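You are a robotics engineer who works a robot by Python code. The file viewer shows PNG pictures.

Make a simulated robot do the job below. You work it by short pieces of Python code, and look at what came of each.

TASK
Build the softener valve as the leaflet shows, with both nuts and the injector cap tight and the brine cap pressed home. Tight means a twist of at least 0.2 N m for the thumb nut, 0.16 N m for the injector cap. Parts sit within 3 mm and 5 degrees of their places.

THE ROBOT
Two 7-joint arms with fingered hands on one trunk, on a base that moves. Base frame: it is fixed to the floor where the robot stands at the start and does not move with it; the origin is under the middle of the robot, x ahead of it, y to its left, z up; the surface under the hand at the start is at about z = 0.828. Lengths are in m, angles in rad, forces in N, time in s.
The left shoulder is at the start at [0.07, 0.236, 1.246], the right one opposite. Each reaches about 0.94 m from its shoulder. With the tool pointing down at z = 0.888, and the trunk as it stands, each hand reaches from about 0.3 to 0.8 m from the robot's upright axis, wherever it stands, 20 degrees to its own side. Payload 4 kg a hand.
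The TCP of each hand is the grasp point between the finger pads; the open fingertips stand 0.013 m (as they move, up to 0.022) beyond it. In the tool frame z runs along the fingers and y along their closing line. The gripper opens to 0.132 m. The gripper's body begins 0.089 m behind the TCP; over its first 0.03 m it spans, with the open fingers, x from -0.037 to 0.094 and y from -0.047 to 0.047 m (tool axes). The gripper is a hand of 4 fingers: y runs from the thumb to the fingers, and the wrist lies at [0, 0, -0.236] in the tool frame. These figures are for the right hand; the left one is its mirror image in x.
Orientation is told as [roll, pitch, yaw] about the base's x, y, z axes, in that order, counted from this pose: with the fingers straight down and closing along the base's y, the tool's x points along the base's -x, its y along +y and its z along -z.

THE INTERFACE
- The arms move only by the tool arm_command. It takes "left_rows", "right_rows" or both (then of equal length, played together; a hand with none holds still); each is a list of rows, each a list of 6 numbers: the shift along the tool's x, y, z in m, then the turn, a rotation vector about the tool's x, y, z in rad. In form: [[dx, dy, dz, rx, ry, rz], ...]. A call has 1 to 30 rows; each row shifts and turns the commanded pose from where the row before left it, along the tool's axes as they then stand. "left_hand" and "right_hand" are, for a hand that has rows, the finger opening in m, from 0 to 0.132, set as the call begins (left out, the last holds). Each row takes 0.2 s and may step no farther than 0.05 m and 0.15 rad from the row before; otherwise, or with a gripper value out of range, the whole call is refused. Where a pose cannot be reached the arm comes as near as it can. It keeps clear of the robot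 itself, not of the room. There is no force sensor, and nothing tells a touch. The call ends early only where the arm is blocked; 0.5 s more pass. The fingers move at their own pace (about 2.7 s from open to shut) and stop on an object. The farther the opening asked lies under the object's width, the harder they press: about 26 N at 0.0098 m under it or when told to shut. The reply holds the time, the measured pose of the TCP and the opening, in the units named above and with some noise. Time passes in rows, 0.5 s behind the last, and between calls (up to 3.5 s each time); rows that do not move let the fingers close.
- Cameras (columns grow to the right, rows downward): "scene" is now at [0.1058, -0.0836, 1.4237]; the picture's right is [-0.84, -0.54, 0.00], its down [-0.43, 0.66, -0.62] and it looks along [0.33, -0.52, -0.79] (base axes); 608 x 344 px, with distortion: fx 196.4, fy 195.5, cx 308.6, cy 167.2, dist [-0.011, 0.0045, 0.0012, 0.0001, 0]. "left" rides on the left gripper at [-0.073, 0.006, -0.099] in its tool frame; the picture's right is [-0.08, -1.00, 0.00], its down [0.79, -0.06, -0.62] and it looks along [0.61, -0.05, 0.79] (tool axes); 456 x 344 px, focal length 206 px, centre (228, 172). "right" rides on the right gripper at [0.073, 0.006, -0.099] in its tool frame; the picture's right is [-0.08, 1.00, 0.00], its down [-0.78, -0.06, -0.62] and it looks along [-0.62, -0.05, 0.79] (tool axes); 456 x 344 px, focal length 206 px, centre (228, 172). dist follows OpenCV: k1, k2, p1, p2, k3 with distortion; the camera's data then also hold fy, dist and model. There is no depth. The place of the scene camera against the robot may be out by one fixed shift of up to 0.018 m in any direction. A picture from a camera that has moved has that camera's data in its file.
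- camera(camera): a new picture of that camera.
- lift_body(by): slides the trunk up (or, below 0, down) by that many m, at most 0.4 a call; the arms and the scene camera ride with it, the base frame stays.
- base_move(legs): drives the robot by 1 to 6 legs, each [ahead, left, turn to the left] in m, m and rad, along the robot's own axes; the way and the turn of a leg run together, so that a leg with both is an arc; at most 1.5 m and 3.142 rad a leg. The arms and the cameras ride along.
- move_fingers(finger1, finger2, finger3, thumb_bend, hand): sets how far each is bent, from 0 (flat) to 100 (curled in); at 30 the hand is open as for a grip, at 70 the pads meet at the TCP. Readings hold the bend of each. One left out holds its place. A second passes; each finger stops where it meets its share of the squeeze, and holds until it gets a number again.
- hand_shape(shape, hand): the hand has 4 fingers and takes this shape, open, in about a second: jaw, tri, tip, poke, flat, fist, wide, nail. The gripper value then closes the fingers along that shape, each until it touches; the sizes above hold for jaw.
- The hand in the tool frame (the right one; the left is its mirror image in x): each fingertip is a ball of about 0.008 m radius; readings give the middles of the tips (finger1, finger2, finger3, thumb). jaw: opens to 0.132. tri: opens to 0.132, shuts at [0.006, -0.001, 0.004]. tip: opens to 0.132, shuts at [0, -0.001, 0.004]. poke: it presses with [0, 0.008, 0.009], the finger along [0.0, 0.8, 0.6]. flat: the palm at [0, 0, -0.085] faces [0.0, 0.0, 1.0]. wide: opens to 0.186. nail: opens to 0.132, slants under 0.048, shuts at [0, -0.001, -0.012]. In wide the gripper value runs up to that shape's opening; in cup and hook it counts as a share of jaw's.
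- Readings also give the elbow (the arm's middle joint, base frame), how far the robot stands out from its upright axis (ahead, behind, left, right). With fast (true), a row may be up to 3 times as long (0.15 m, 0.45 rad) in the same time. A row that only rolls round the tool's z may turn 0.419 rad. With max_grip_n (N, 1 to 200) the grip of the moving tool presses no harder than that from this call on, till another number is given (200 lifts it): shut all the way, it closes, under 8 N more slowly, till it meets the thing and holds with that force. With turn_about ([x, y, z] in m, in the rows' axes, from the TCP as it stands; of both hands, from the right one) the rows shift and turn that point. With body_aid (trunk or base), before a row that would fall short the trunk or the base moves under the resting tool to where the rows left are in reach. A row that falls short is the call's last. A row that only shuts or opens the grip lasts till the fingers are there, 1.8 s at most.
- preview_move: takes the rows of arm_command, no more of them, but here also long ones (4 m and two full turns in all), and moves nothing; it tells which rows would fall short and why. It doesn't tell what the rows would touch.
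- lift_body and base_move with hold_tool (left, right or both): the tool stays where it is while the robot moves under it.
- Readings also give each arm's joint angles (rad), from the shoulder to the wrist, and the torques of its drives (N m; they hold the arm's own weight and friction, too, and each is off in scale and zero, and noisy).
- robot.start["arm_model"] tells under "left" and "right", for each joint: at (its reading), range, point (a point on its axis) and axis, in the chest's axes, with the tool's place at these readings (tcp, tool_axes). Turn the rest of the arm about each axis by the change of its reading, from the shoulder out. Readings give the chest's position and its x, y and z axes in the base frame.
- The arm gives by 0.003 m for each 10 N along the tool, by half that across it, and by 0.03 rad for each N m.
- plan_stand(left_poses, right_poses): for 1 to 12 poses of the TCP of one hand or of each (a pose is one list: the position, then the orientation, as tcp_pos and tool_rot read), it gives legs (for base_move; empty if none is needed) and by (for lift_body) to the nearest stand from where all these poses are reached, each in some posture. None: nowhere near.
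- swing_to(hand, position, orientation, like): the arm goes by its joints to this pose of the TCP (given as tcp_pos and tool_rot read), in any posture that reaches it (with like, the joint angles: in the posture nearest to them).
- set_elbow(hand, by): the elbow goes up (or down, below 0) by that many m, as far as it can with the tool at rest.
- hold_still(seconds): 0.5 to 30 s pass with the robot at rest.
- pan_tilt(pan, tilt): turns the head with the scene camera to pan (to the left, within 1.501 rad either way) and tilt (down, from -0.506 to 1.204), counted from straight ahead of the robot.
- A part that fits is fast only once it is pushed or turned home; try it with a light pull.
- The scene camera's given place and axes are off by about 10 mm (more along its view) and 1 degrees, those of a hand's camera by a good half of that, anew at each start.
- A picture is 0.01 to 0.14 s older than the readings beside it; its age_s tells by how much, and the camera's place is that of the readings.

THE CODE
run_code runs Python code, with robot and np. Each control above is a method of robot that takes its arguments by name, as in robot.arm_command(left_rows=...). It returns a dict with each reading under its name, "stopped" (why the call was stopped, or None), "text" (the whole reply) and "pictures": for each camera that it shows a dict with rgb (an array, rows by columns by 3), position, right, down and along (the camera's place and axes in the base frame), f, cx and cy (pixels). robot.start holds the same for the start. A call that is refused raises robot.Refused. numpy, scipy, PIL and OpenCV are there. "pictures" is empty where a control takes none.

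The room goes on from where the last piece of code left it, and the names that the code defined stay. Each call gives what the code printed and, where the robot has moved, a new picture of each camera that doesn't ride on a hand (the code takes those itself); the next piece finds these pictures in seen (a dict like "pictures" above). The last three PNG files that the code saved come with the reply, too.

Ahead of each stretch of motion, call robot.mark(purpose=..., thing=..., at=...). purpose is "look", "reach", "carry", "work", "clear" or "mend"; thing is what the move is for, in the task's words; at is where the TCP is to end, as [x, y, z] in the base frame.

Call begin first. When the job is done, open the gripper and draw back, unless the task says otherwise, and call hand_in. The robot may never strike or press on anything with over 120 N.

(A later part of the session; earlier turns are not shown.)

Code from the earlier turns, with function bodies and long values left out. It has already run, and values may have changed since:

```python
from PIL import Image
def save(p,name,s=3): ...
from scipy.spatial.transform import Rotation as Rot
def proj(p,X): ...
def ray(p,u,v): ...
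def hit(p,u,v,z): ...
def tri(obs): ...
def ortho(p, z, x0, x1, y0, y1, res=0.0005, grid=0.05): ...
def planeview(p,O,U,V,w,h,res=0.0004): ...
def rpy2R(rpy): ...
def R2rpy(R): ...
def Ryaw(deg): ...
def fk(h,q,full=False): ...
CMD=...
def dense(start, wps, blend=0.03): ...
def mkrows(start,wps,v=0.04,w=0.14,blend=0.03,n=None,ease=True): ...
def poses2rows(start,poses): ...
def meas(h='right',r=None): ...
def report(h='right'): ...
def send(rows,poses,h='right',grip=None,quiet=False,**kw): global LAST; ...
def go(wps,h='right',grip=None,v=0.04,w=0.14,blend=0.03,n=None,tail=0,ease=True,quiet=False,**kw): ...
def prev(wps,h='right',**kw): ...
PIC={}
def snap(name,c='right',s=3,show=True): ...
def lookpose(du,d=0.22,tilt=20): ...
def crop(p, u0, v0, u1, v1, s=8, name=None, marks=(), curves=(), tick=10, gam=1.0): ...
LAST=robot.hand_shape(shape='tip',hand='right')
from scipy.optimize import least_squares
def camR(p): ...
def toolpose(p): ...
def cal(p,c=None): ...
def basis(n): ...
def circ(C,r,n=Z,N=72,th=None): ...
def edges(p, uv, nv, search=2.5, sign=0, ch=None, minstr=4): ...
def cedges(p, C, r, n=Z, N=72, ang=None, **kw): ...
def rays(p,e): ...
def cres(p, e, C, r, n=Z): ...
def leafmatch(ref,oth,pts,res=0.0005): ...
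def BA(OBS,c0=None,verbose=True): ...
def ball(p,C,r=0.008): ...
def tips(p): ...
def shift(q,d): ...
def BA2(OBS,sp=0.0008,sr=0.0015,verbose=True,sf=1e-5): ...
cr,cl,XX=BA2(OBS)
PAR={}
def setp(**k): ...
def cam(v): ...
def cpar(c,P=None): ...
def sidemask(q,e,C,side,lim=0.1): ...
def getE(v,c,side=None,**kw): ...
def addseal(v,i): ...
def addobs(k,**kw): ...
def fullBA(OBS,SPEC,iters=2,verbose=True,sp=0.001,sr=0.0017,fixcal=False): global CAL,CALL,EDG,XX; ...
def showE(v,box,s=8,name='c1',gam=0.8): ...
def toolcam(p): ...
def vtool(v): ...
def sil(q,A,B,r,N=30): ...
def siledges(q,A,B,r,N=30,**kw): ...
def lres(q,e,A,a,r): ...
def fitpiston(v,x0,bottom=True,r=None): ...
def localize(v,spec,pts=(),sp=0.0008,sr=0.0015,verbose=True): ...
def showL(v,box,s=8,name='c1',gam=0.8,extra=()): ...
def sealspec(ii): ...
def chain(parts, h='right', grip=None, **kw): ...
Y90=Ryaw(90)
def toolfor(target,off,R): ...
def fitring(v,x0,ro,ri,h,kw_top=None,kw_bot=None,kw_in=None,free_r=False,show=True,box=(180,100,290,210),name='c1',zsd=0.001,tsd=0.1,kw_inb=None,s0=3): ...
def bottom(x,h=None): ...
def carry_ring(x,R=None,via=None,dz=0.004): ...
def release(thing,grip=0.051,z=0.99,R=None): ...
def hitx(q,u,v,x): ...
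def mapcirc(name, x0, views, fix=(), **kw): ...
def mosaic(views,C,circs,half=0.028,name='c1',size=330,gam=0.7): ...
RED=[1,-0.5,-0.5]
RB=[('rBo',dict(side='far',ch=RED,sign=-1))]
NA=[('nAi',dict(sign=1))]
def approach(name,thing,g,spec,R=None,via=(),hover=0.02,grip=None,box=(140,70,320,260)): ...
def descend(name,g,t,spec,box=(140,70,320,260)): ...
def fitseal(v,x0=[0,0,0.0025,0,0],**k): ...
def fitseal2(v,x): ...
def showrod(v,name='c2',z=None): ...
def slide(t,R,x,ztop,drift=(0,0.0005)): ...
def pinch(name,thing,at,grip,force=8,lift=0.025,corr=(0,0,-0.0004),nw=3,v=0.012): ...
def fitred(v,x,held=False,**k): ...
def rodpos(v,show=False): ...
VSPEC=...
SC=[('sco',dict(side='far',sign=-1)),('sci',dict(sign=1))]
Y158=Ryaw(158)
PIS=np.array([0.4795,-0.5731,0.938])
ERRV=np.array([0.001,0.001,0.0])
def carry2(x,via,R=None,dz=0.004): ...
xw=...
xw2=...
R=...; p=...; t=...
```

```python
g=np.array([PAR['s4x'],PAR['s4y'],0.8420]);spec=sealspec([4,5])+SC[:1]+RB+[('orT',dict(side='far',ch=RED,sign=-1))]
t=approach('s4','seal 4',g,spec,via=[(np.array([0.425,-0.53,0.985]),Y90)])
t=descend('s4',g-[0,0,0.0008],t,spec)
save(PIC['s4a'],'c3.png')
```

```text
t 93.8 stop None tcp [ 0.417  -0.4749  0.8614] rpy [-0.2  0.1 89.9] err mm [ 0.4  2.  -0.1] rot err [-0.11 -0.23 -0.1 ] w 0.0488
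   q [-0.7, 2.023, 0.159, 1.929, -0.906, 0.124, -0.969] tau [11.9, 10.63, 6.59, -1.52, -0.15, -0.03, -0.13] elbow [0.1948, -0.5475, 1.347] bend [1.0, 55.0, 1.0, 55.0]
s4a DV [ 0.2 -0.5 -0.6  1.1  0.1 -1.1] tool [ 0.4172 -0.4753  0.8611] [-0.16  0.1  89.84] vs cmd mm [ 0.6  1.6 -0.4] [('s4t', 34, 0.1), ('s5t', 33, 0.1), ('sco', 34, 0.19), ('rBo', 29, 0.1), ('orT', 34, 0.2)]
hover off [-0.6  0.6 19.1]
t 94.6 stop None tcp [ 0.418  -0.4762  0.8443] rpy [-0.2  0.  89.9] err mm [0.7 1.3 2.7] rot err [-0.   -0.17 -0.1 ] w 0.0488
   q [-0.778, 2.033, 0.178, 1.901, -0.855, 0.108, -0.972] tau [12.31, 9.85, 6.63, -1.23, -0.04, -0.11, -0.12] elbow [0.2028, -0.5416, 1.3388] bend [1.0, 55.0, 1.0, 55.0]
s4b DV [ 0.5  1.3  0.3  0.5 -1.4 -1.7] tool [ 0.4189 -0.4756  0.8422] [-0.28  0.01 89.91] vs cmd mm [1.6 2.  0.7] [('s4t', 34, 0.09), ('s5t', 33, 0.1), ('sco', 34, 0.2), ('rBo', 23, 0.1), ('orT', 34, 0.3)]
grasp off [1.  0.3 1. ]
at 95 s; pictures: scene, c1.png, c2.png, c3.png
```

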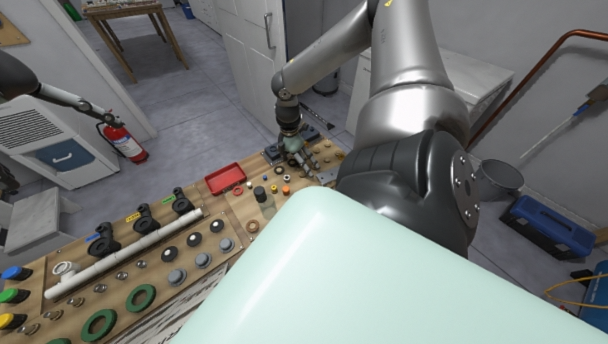

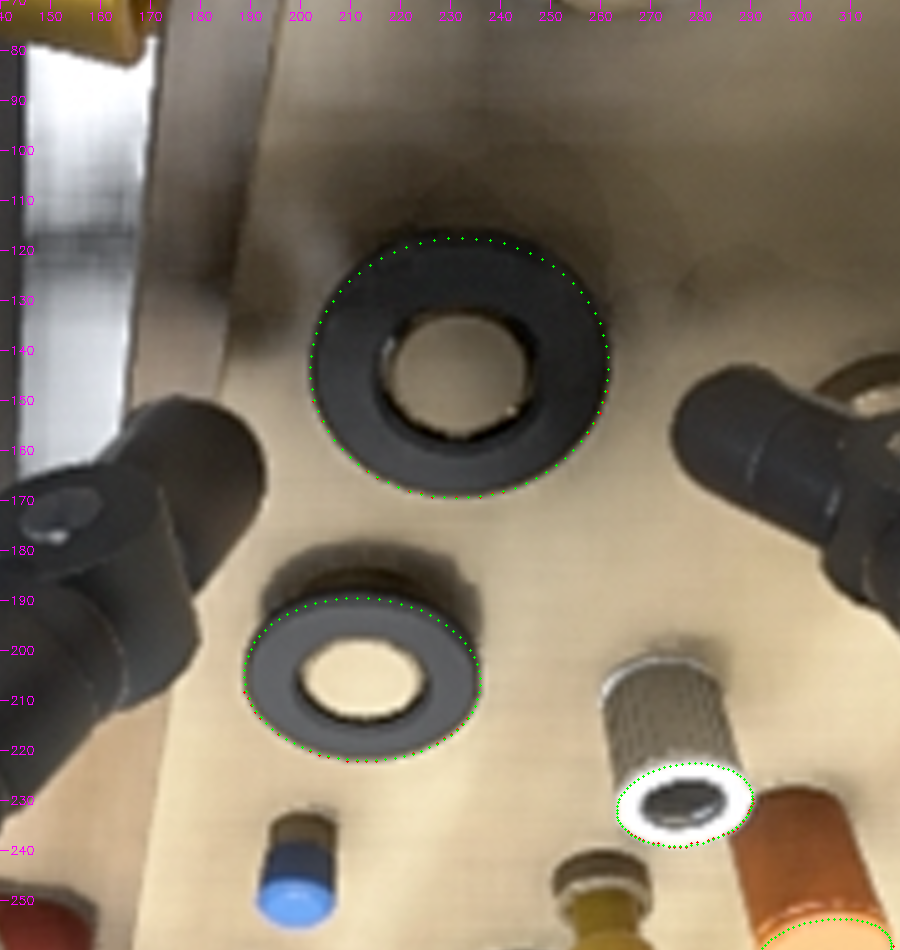

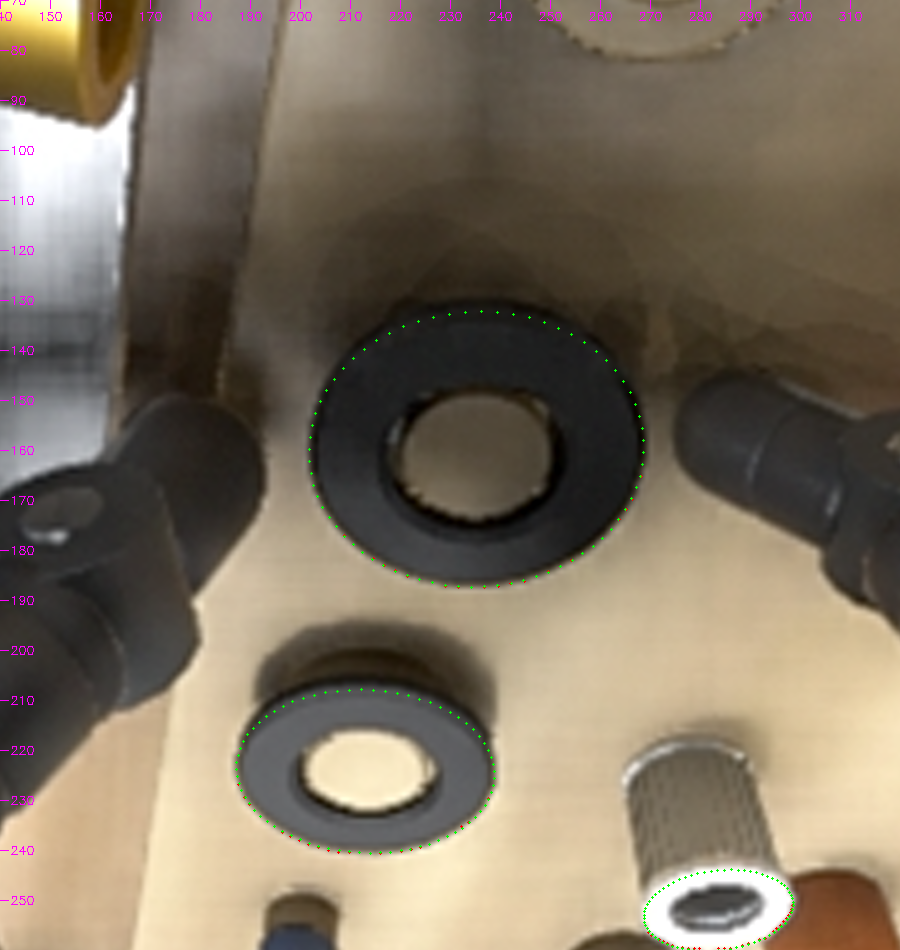

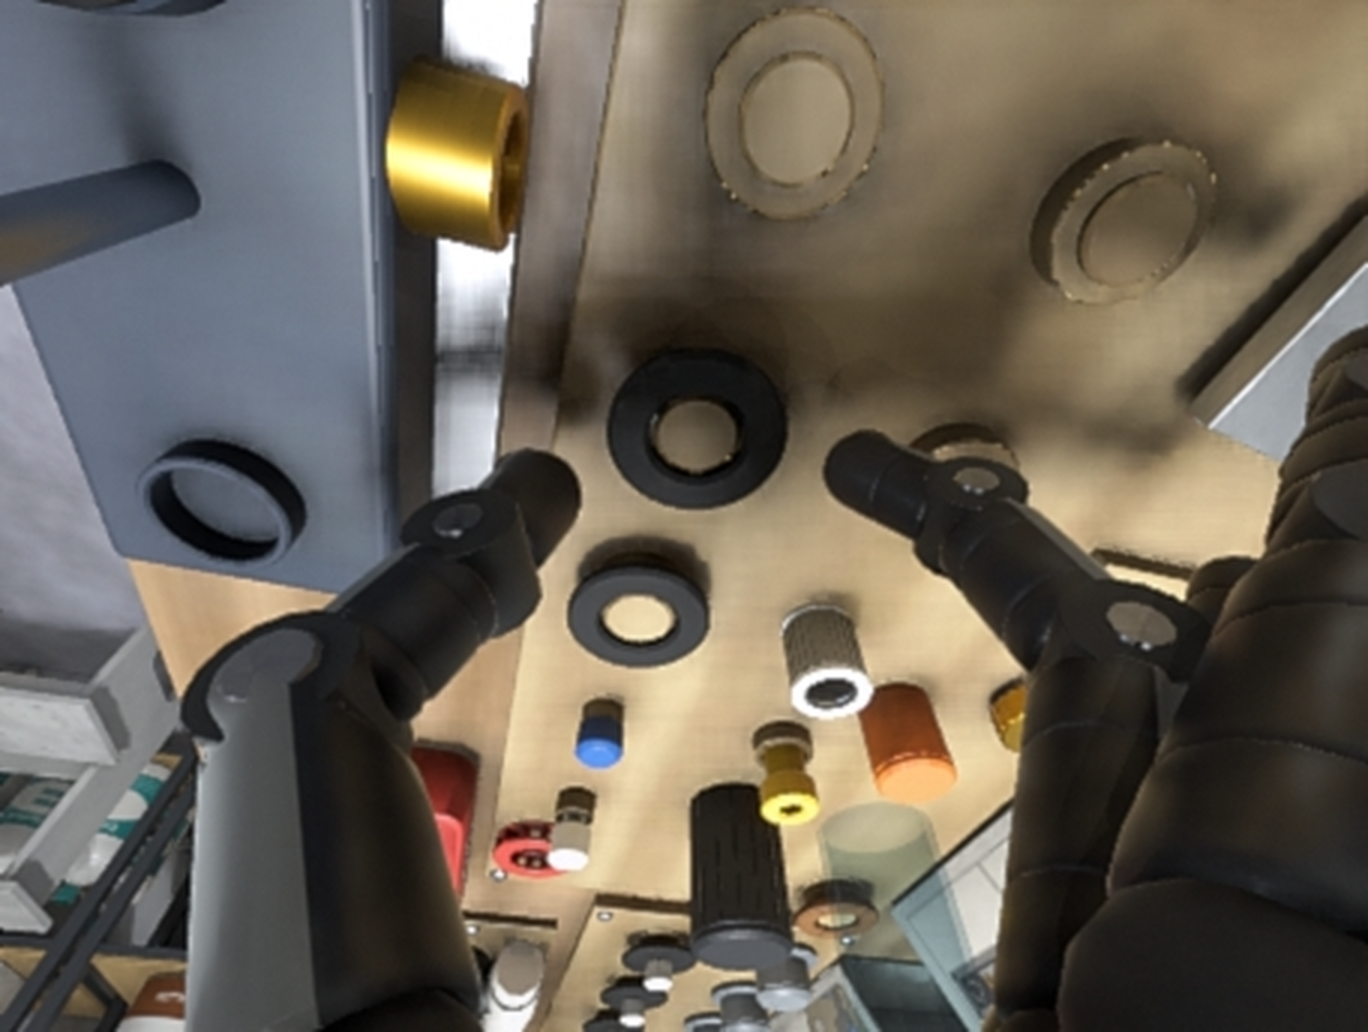

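```python
pinch('s4','seal 4',[0.479,-0.5733,0.924],0.028,corr=(-0.0006,0,0.0))
xs=fitring('s4c',[0,-0.0005,0.0015,0,0],0.0196,0.0109,0.0036,dict(sign=1,ang=[(15,80)]),dict(sign=1),dict(sign=-1),kw_inb=dict(sign=-1),name='c3')
if LAST['right_grip_width']>0.03 and np.abs(xs[3:5]).max()<0.12:
    carry2(xs,[([0.422,-0.51],Y90)])
    p=snap('s4d',show=False)
    t,R=localize('s4d',VSPEC+SC[:1])
    xs=fitseal2('s4d',xs)
    print('ring bottom',(t+R@bottom(xs)-PIS)*1e3)
    showrod('s4d',z=(0.918,0.0181))
```

```text
t 96.9 stop None tcp [ 0.4173 -0.4783  0.8667] rpy [-0.2  0.  89.9] err mm [ 0.6 -0.8  0.1] rot err [-0.   -0.23 -0.1 ] w 0.0357
   q [-0.682, 2.025, 0.152, 1.929, -0.913, 0.133, -0.972] tau [11.07, 11.48, 7.03, -2.01, -0.09, 0.13, -0.18] elbow [0.1948, -0.548, 1.3461] bend [14.0, 60.0, 25.0, 59.0]
[[0.0223, 0.0898, -0.0002], [-0.0002, 0.0253, 0.0056], [-0.0228, 0.0795, 0.0029], [0.0005, -0.0266, 0.0024]]
s4c held top [-0.05 -0.03  0.86] tilt deg [ 0.3 -0.5] ro,ri,h [19.67 10.86  3.03] n [14, 25, 33, 27] med 0.19
t 99.0 stop None tcp [ 0.4799 -0.571   0.9465] rpy [-0.2  0.  89.9] err mm [1.5 3.1 0.6] rot err [-0.   -0.17 -0.1 ] w 0.0247
   q [-0.644, 2.14, 0.145, 1.548, -0.991, 0.454, -1.222] tau [13.8, 12.2, 7.31, -3.81, -0.12, -0.05, -0.09] elbow [0.2082, -0.5265, 1.3781] bend [14.0, 68.0, 26.0, 63.0]
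s4d DV [ 0.5 -0.4  0.4  0.9 -1.2 -0.1] tool [ 0.4801 -0.5698  0.9458] [-0.25  0.   89.98] vs cmd mm [ 1.7  4.3 -0.1] [('s5t', 33, 0.09), ('pg2o', 34, 0.1), ('pg2i', 34, 0.1), ('rBo', 34, 0.1), ('sco', 34, 0.2)]
s4d held top [1.97 0.08 0.43] tilt deg [-17.2  -8.3] ro,ri,h [19.67 10.7   3.62] n [5, 10, 3, 8] med 0.44
ring bottom [1.1033 2.3804 3.9555]
at 99 s; pictures: scene, c3.png, c1.png, c2.png
```

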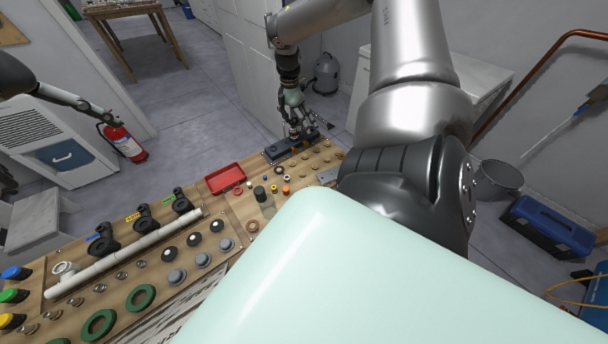

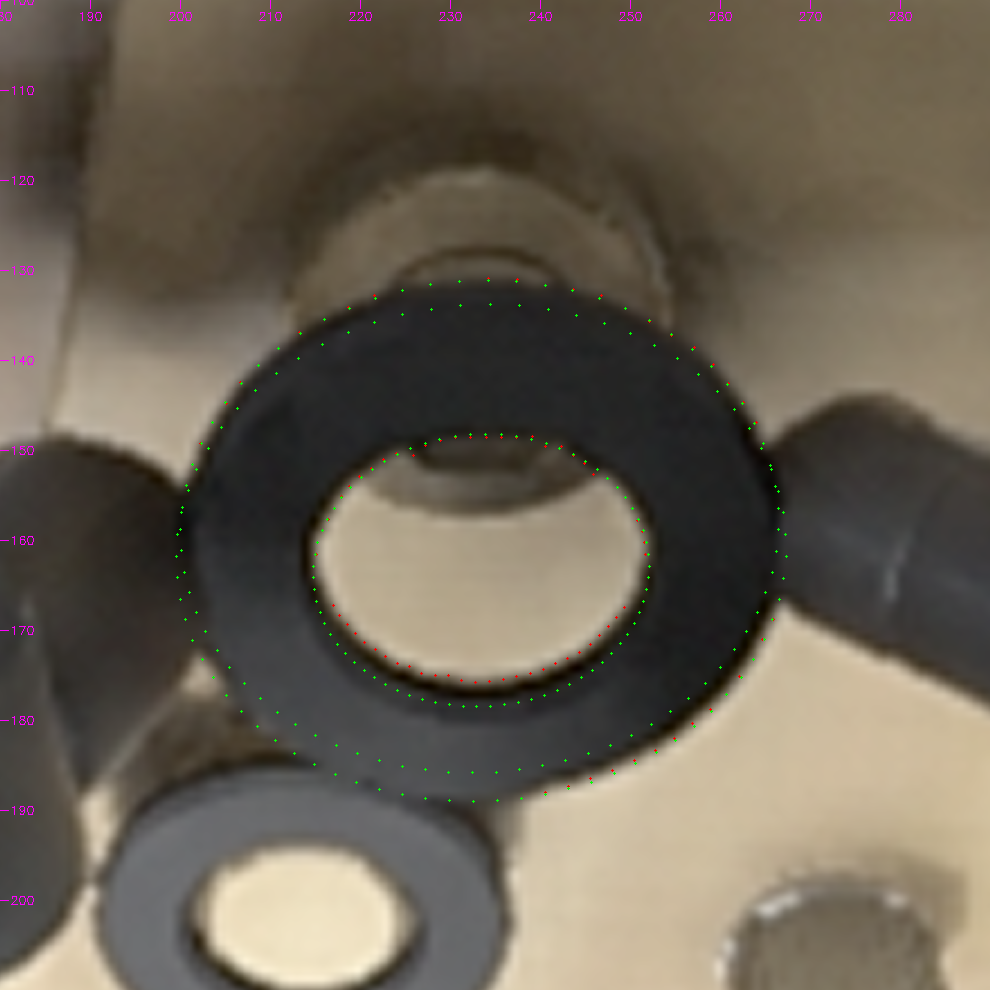

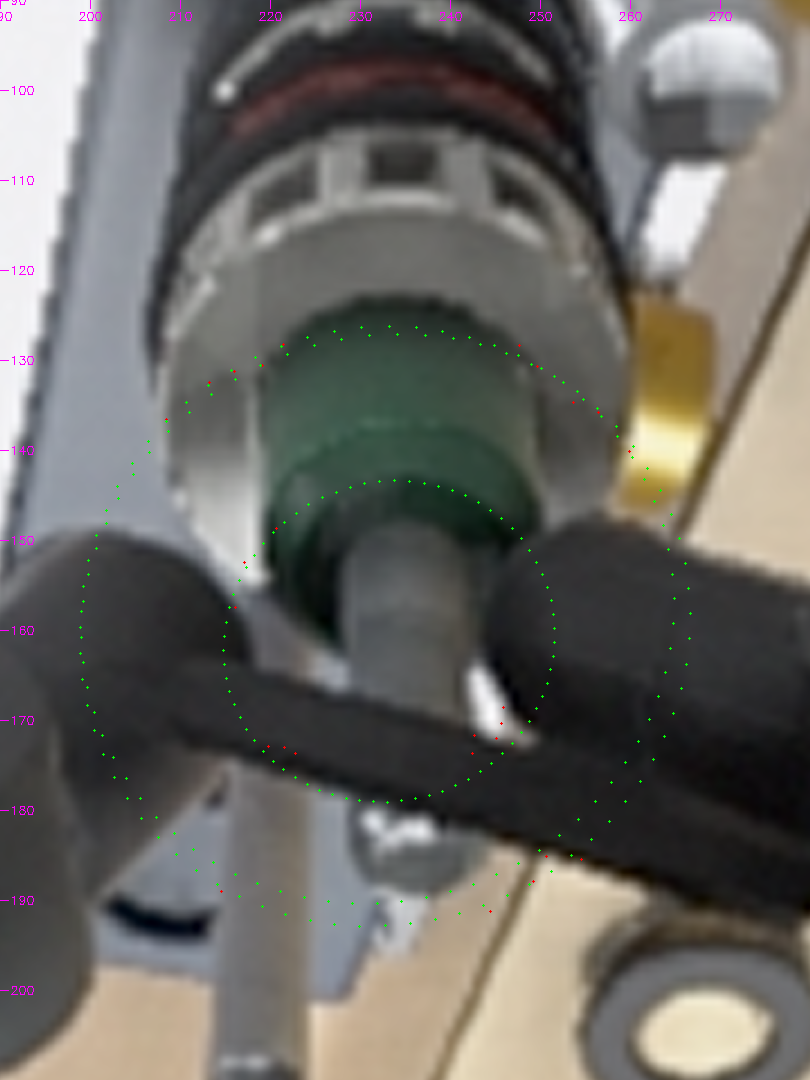

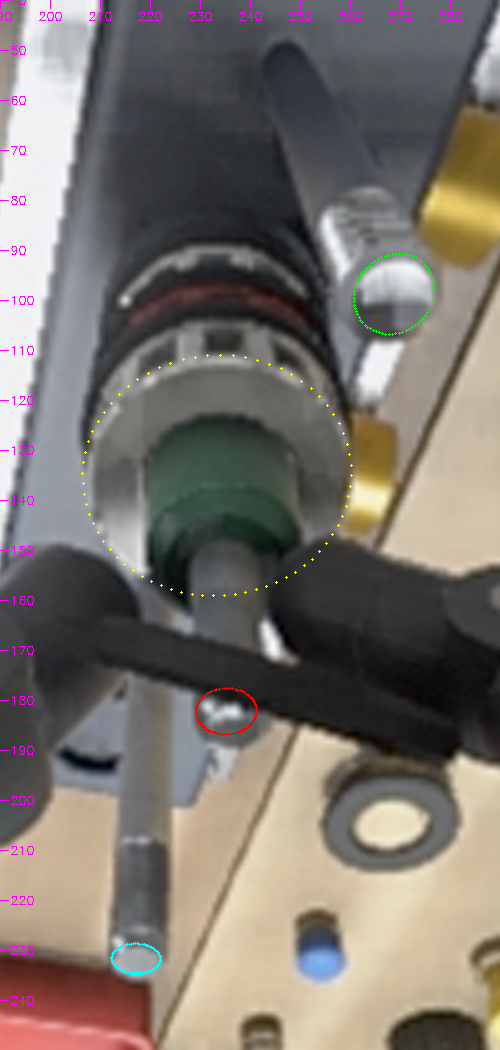

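```python
print(LAST['right_fingertips'],LAST['right_bend'])
ims=[robot.camera(camera='right')['pictures']['right']['rgb'].astype(float) for i in range(4)]
pa=dict(PIC['s4d']);pa['rgb']=np.mean(ims,0).astype(np.uint8)
print(np.abs(ims[0]-ims[1]).mean())
crop(pa,150,110,340,250,7,'c1',gam=0.5)
crop(pa,0,0,456,344,3,'c2',gam=0.7,tick=50)
crop(seen['scene'],260,70,340,170,10,'c3',gam=0.7)
```

```text
[[0.0223, 0.0898, -0.0002], [-0.0007, 0.0143, 0.0018], [-0.0228, 0.0781, 0.0047], [0.0, -0.0182, 0.0019]] [14.0, 68.0, 26.0, 63.0]
9.099587328301373
at 100 s; pictures: c1.png, c2.png, c3.png
```

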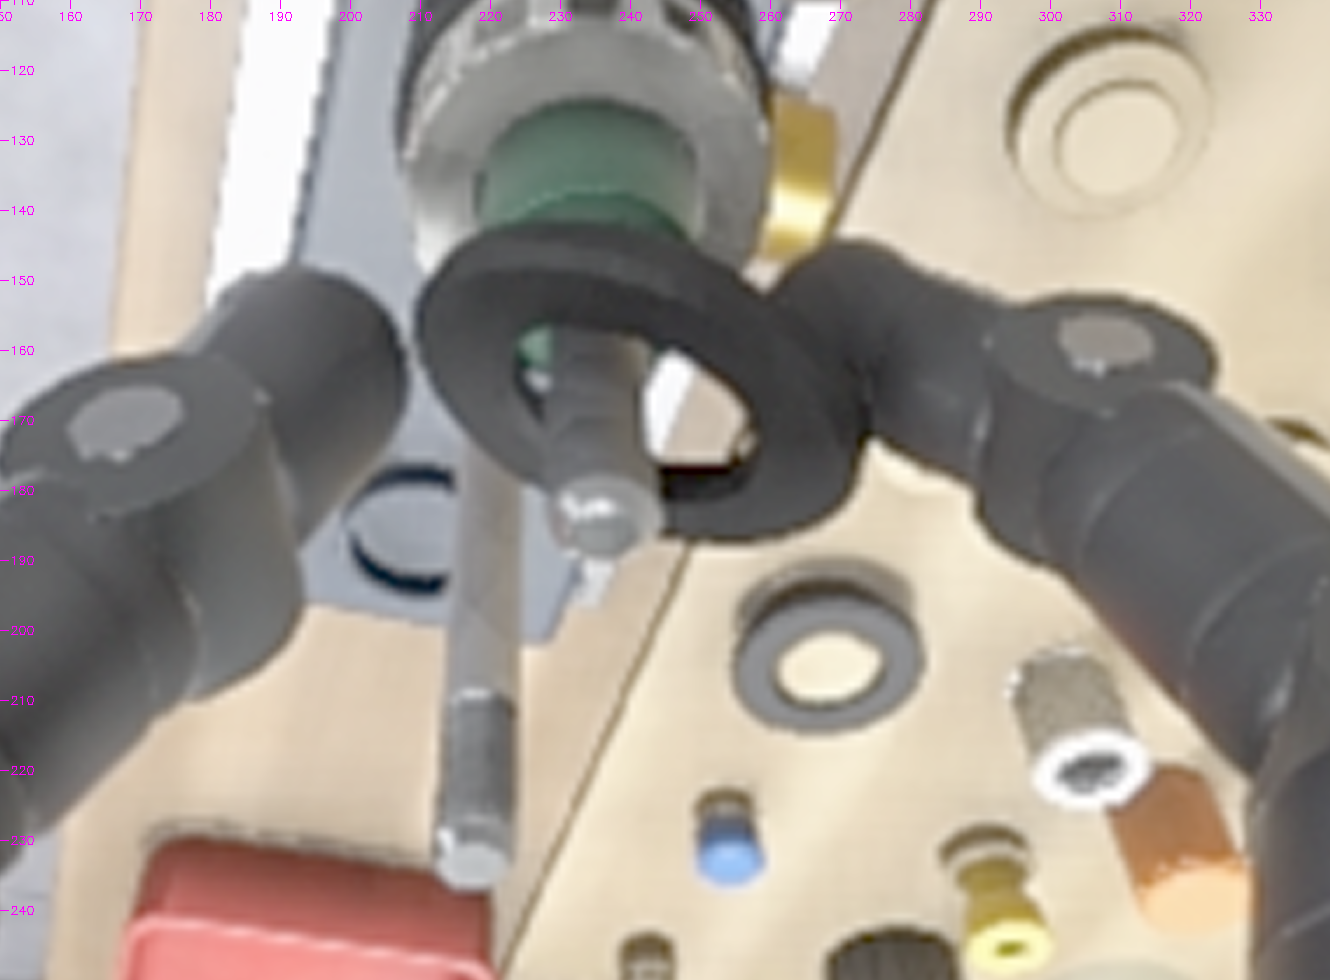

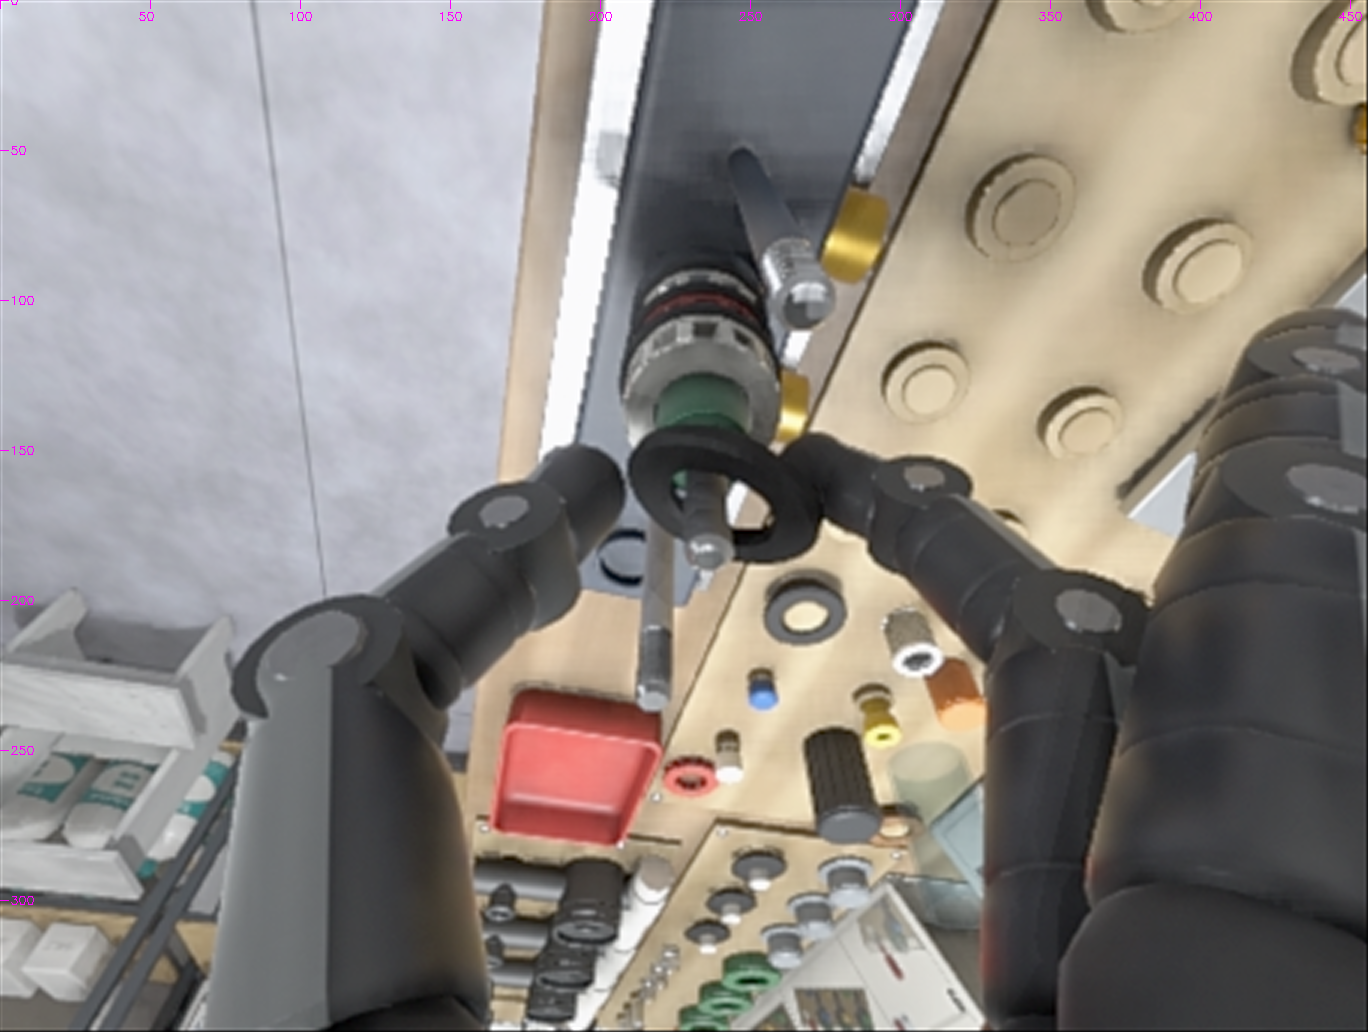

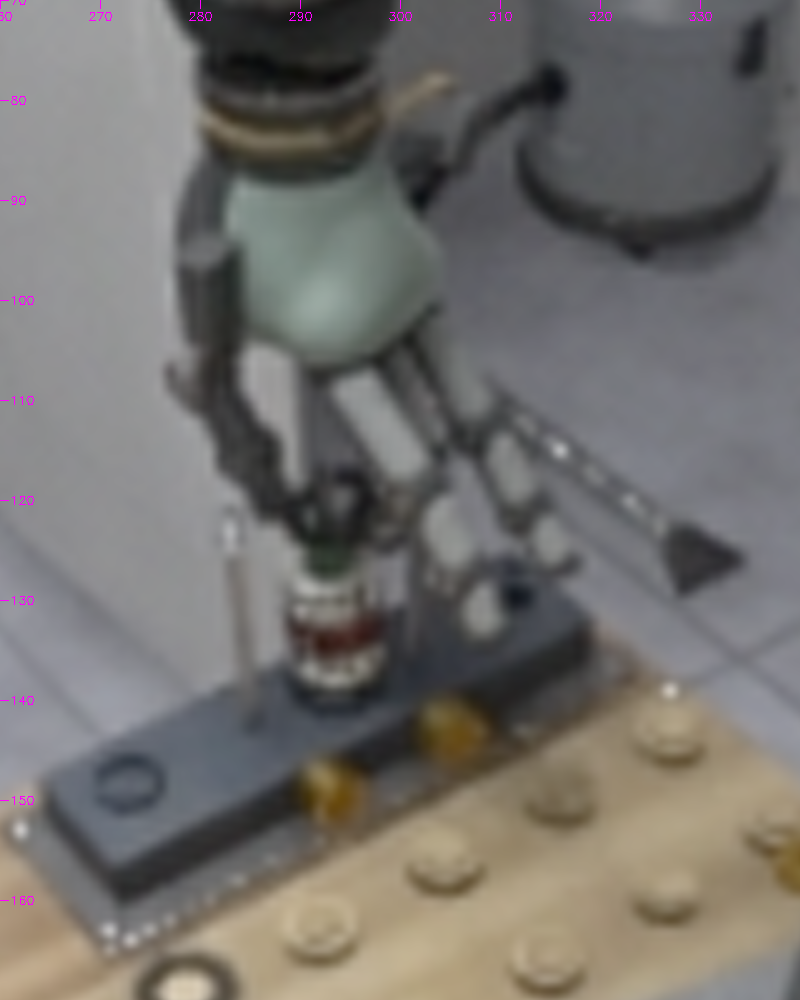

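```python
robot.mark(purpose='mend',thing='seal 4',at=[float(v) for v in CMD['right'][0]])
chain([('wait',1)],grip=0.056)
p=snap('s4m',show=False)
t,R=localize('s4m',VSPEC+SC[:1])
crop(p,160,80,320,220,8,'c1',gam=0.55)
```

```text
t 100.7 stop None tcp [ 0.4799 -0.5715  0.946 ] rpy [-0.2  0.  89.9] err mm [1.5 2.6 0.1] rot err [-0.   -0.23 -0.1 ] w 0.0546
   q [-0.644, 2.138, 0.145, 1.548, -0.991, 0.452, -1.223] tau [13.5, 13.01, 6.91, -4.29, -0.12, 0.03, -0.12] elbow [0.2077, -0.5248, 1.3799] bend [1.0, 53.0, 1.0, 54.0]
s4m DV [ 0.  -0.  -0.5  0.2 -1.1 -0.6] tool [ 0.4803 -0.5703  0.945 ] [-0.19 -0.01 89.97] vs cmd mm [ 1.9  3.8 -0.9] [('s5t', 33, 0.1), ('pg2o', 34, 0.1), ('pg2i', 34, 0.11), ('rBo', 33, 0.1), ('sco', 34, 0.15)]
at 101 s; pictures: scene, c1.png
```

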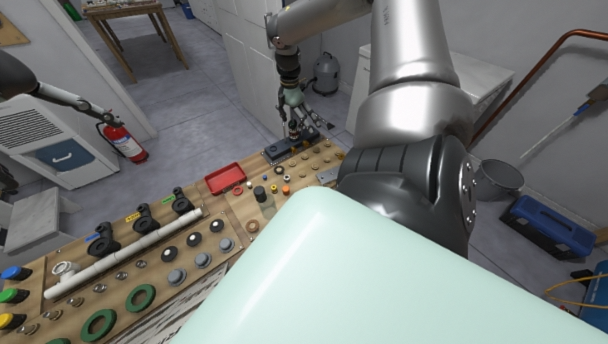

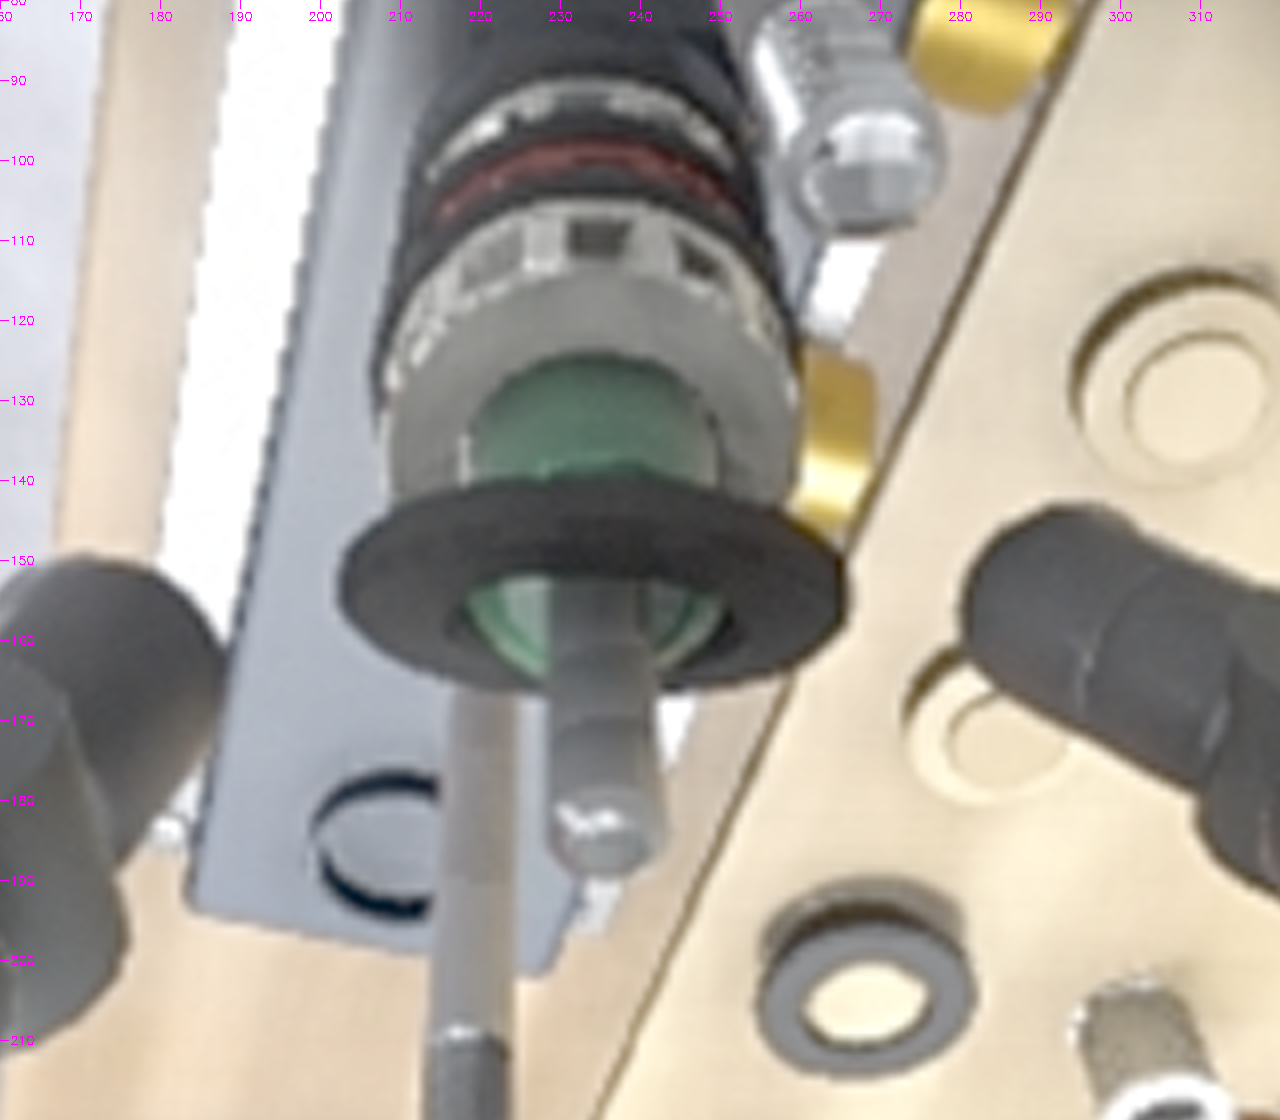

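```python
def fitring_free(v,T0,n0,ro=0.0196,ri=0.0109,h=0.004,angs=None,name='c1',box=(185,110,285,200),s0=3):
    q=toolcam(PIC[v]);x=np.r_[T0,n0[0]/n0[2],n0[1]/n0[2]]
    def un(x):
        a=np.array([x[3],x[4],1.]);return x[:3],a/np.linalg.norm(a)
    angs=angs or [[(5,70),(110,175)],(190,350),[(190,250),(290,350)]]
    for it in range(5):
        T,a=un(x);s=[s0,2.5,2,1.3,1.3][it]
        E=[cedges(q,T,ro,a,search=s,ang=angs[0],sign=1,N=120),cedges(q,T+a*h,ro,a,search=s,ang=angs[1],sign=1,N=120),cedges(q,T,ri,a,search=s,ang=angs[2],sign=-1,N=120)]
        f=lambda x:np.concatenate([cres(q,E[0],un(x)[0],ro,un(x)[1]),cres(q,E[1],un(x)[0]+un(x)[1]*h,ro,un(x)[1]),cres(q,E[2],un(x)[0],ri,un(x)[1])])
        r=least_squares(f,x,loss='soft_l1',f_scale=0.3,x_scale=[.001,.001,.001,.02,.02]);x=r.x
    T,a=un(x);print('top',T*1e3,'normal',a,'tilt',np.degrees(np.arccos(a[2])),'med',np.median(np.abs(r.fun)),[len(e) for e in E])
    crop(PIC[v],*box,10,name,gam=0.6,curves=[np.concatenate(E),np.concatenate([proj(q,circ(T,ro,a)),proj(q,circ(T,ri,a)),proj(q,circ(T+a*h,ro,a))])])
    return T,a
T,a=fitring_free('s4m',[-0.0005,0.0005,0.0085],[np.sin(0.62),0,np.cos(0.62)])
Cm=t+R@(T+a*0.002);nm=R@a;print('mid centre',Cm,(Cm-PIS)*1e3,'normal',nm)
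```

```text
top [-3.3218  0.4167 11.838 ] normal [0.5786 0.0859 0.8111] tilt 35.795052791577724 med 0.17986329436324933 [28, 49, 18]
mid centre [ 0.4798 -0.5681  0.9315] [ 0.2685  4.9593 -6.4549] normal [-0.0834 -0.5783 -0.8115]
at 101 s; pictures: c1.png
```

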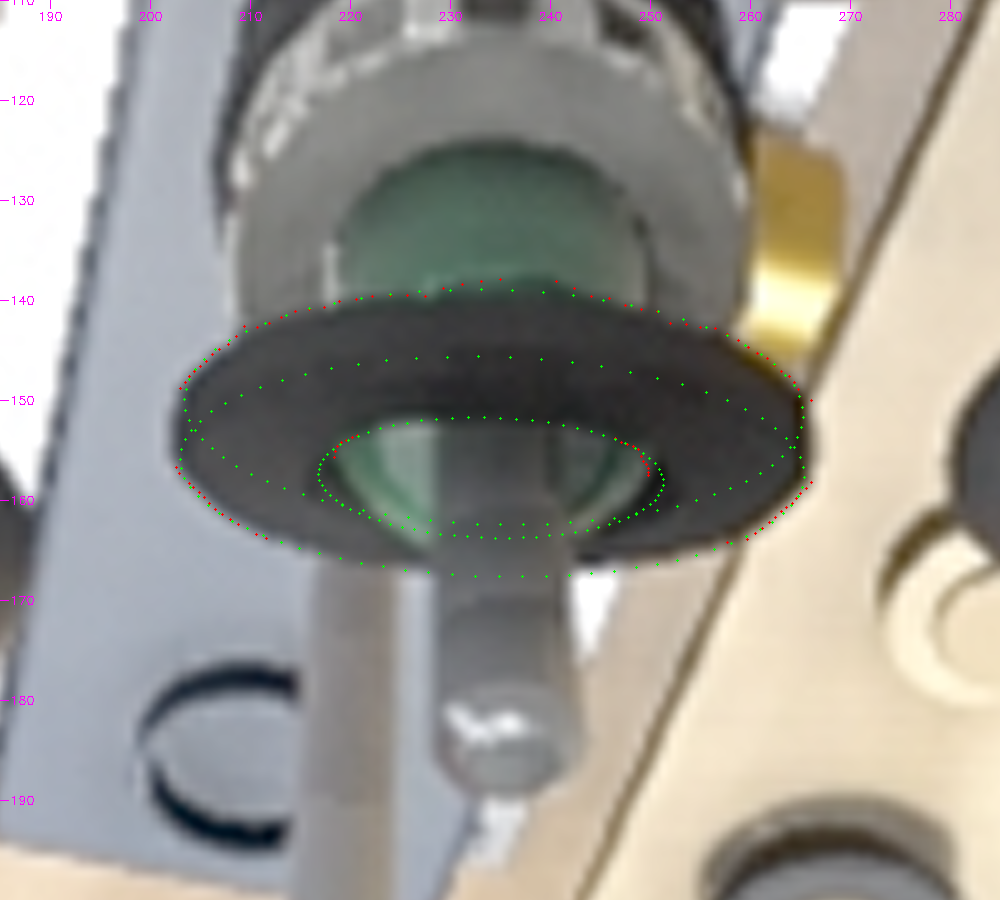

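```python
def alignz(R,z):
    z=np.asarray(z)/np.linalg.norm(z);ax=np.cross(R[:,2],z);return Rot.from_rotvec(ax/np.linalg.norm(ax)*np.arcsin(np.linalg.norm(ax))).as_matrix()@R
nm2=np.array([-0.06,-0.578,-0.811])
Rm=alignz(Y90,nm2);Cm2=np.array([0.4798,-0.5692,0.9332])
tg=Cm2-Rm@np.array([0,0,0.004])
e0=np.array([0.0015,0.002,-0.0003])
prev([(tg-e0,Rm)])
robot.mark(purpose='mend',thing='seal 4',at=[float(v) for v in tg])
go([(tg-e0,Rm)],w=0.1)
p=snap('s4n',show=False)
save(p,'c2.png');crop(p,170,100,300,215,9,'c1',gam=0.6)
```

```text
4 every row is in reach
right fingertips at the last pose, as now bent (base frame): [[0.378, -0.578, 0.966], [0.443, -0.571, 0.935], [0.376, -0.541, 0.94], [0.516, -0.572, 0.932]]
t 102.8 stop None tcp [ 0.4803 -0.5689  0.9366] rpy [ 4.1 35.4 91.3] err mm [ 1.8 -0.  -0.2] rot err [ 0.06 -0.13  0.07] w 0.0552
   q [-0.904, 2.435, 0.272, 1.751, -1.194, -0.03, -0.782] tau [16.26, 6.68, 4.86, -4.01, -1.21, -0.28, -0.1] elbow [0.299, -0.4563, 1.3862] bend [1.0, 53.0, 1.0, 54.0]
at 103 s; pictures: scene, c2.png, c1.png
```

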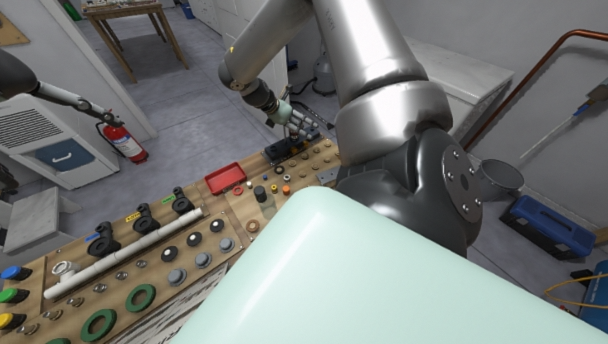

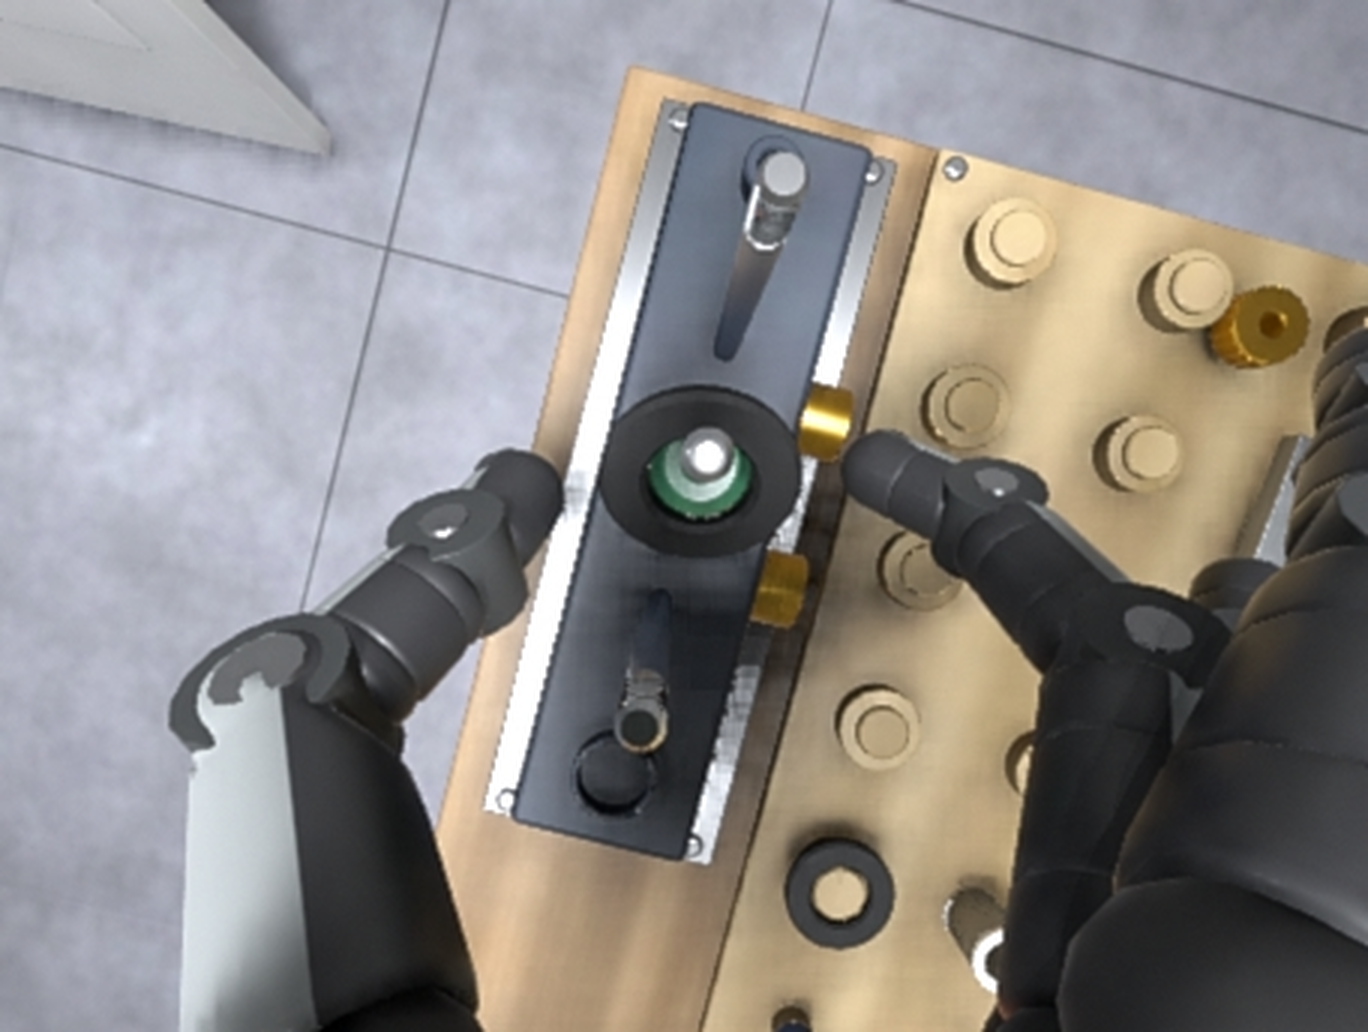

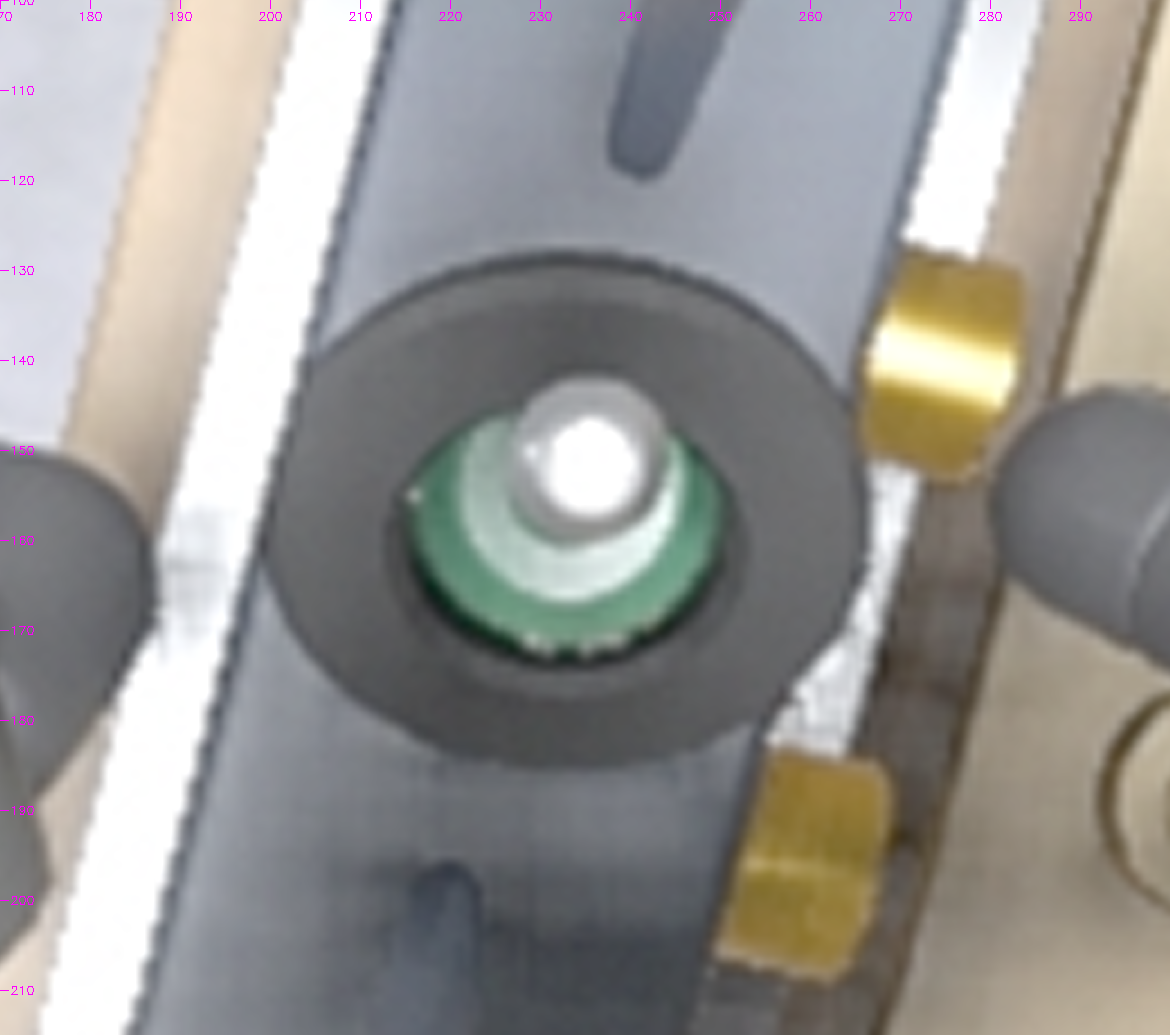

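```python
t,R=localize('s4n',[('s5t',dict(sign=1,ang=(180,360))),('nAi',dict(sign=1)),('pg2i',dict(side='near',sign=-1))],pts=[(XX['screw3'],(318.2,56))])
q=cam('s4n')
print('stud1 top',hit(q,261.5,57.7,0.9645),'stud2 top',hit(q,214,241.3,0.9645),'rod',hit(q,235.4,151.3,0.965))
print(tri([(q,261.5,57.7),(cam('s4m'),269.3,102.2)]),tri([(q,214,241.3),(cam('s4m'),218,232)]),tri([(q,235.4,151.3),(cam('s4m'),235.5,184.5)]))
X,e=tri([(q,233,156.5),(cam('s4m'),234.3,153.2)]);print(X,e,'in tool mm',R.T@(X-t)*1e3)
T,a=fitring_free('s4n',[0.001,0,0.003],[0,0,1],angs=[(20,160),(200,340),[(180,235),(320,360)]])
```

```text
s4n DV [ 0.2  3.1  2.2  1.7 -2.6  9.9] tool [ 0.4807 -0.5644  0.9379] [ 3.94 35.46 91.83] vs cmd mm [2.1 4.4 1.2] [('s5t', 36, 0.16), ('nAi', 72, 0.39)]
stud1 top [ 0.466  -0.6112  0.9645] stud2 top [ 0.4931 -0.5306  0.9645] rod [ 0.4805 -0.5707  0.965 ]
(array([ 0.465 , -0.612 ,  0.9629]), [array([ 1.4, -0.2]), array([-1.6, -0. ])]) (array([ 0.4933, -0.5291,  0.9606]), [array([0.3, 0. ]), array([-0.2,  0. ])]) (array([ 0.48  , -0.5708,  0.9627]), [array([0.8, 0. ]), array([-0.7, -0. ])])
[ 0.4799 -0.5696  0.9313] [array([0.7, 0. ]), array([-0.6, -0. ])] in tool mm [0.3314 0.33   8.3842]
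top [ 1.6537 -0.294   1.2026] normal [0.0492 0.0299 0.9983] tilt 3.3030761432832993 med 0.10398241344511795 [50, 43, 14]
at 103 s; pictures: c1.png
```

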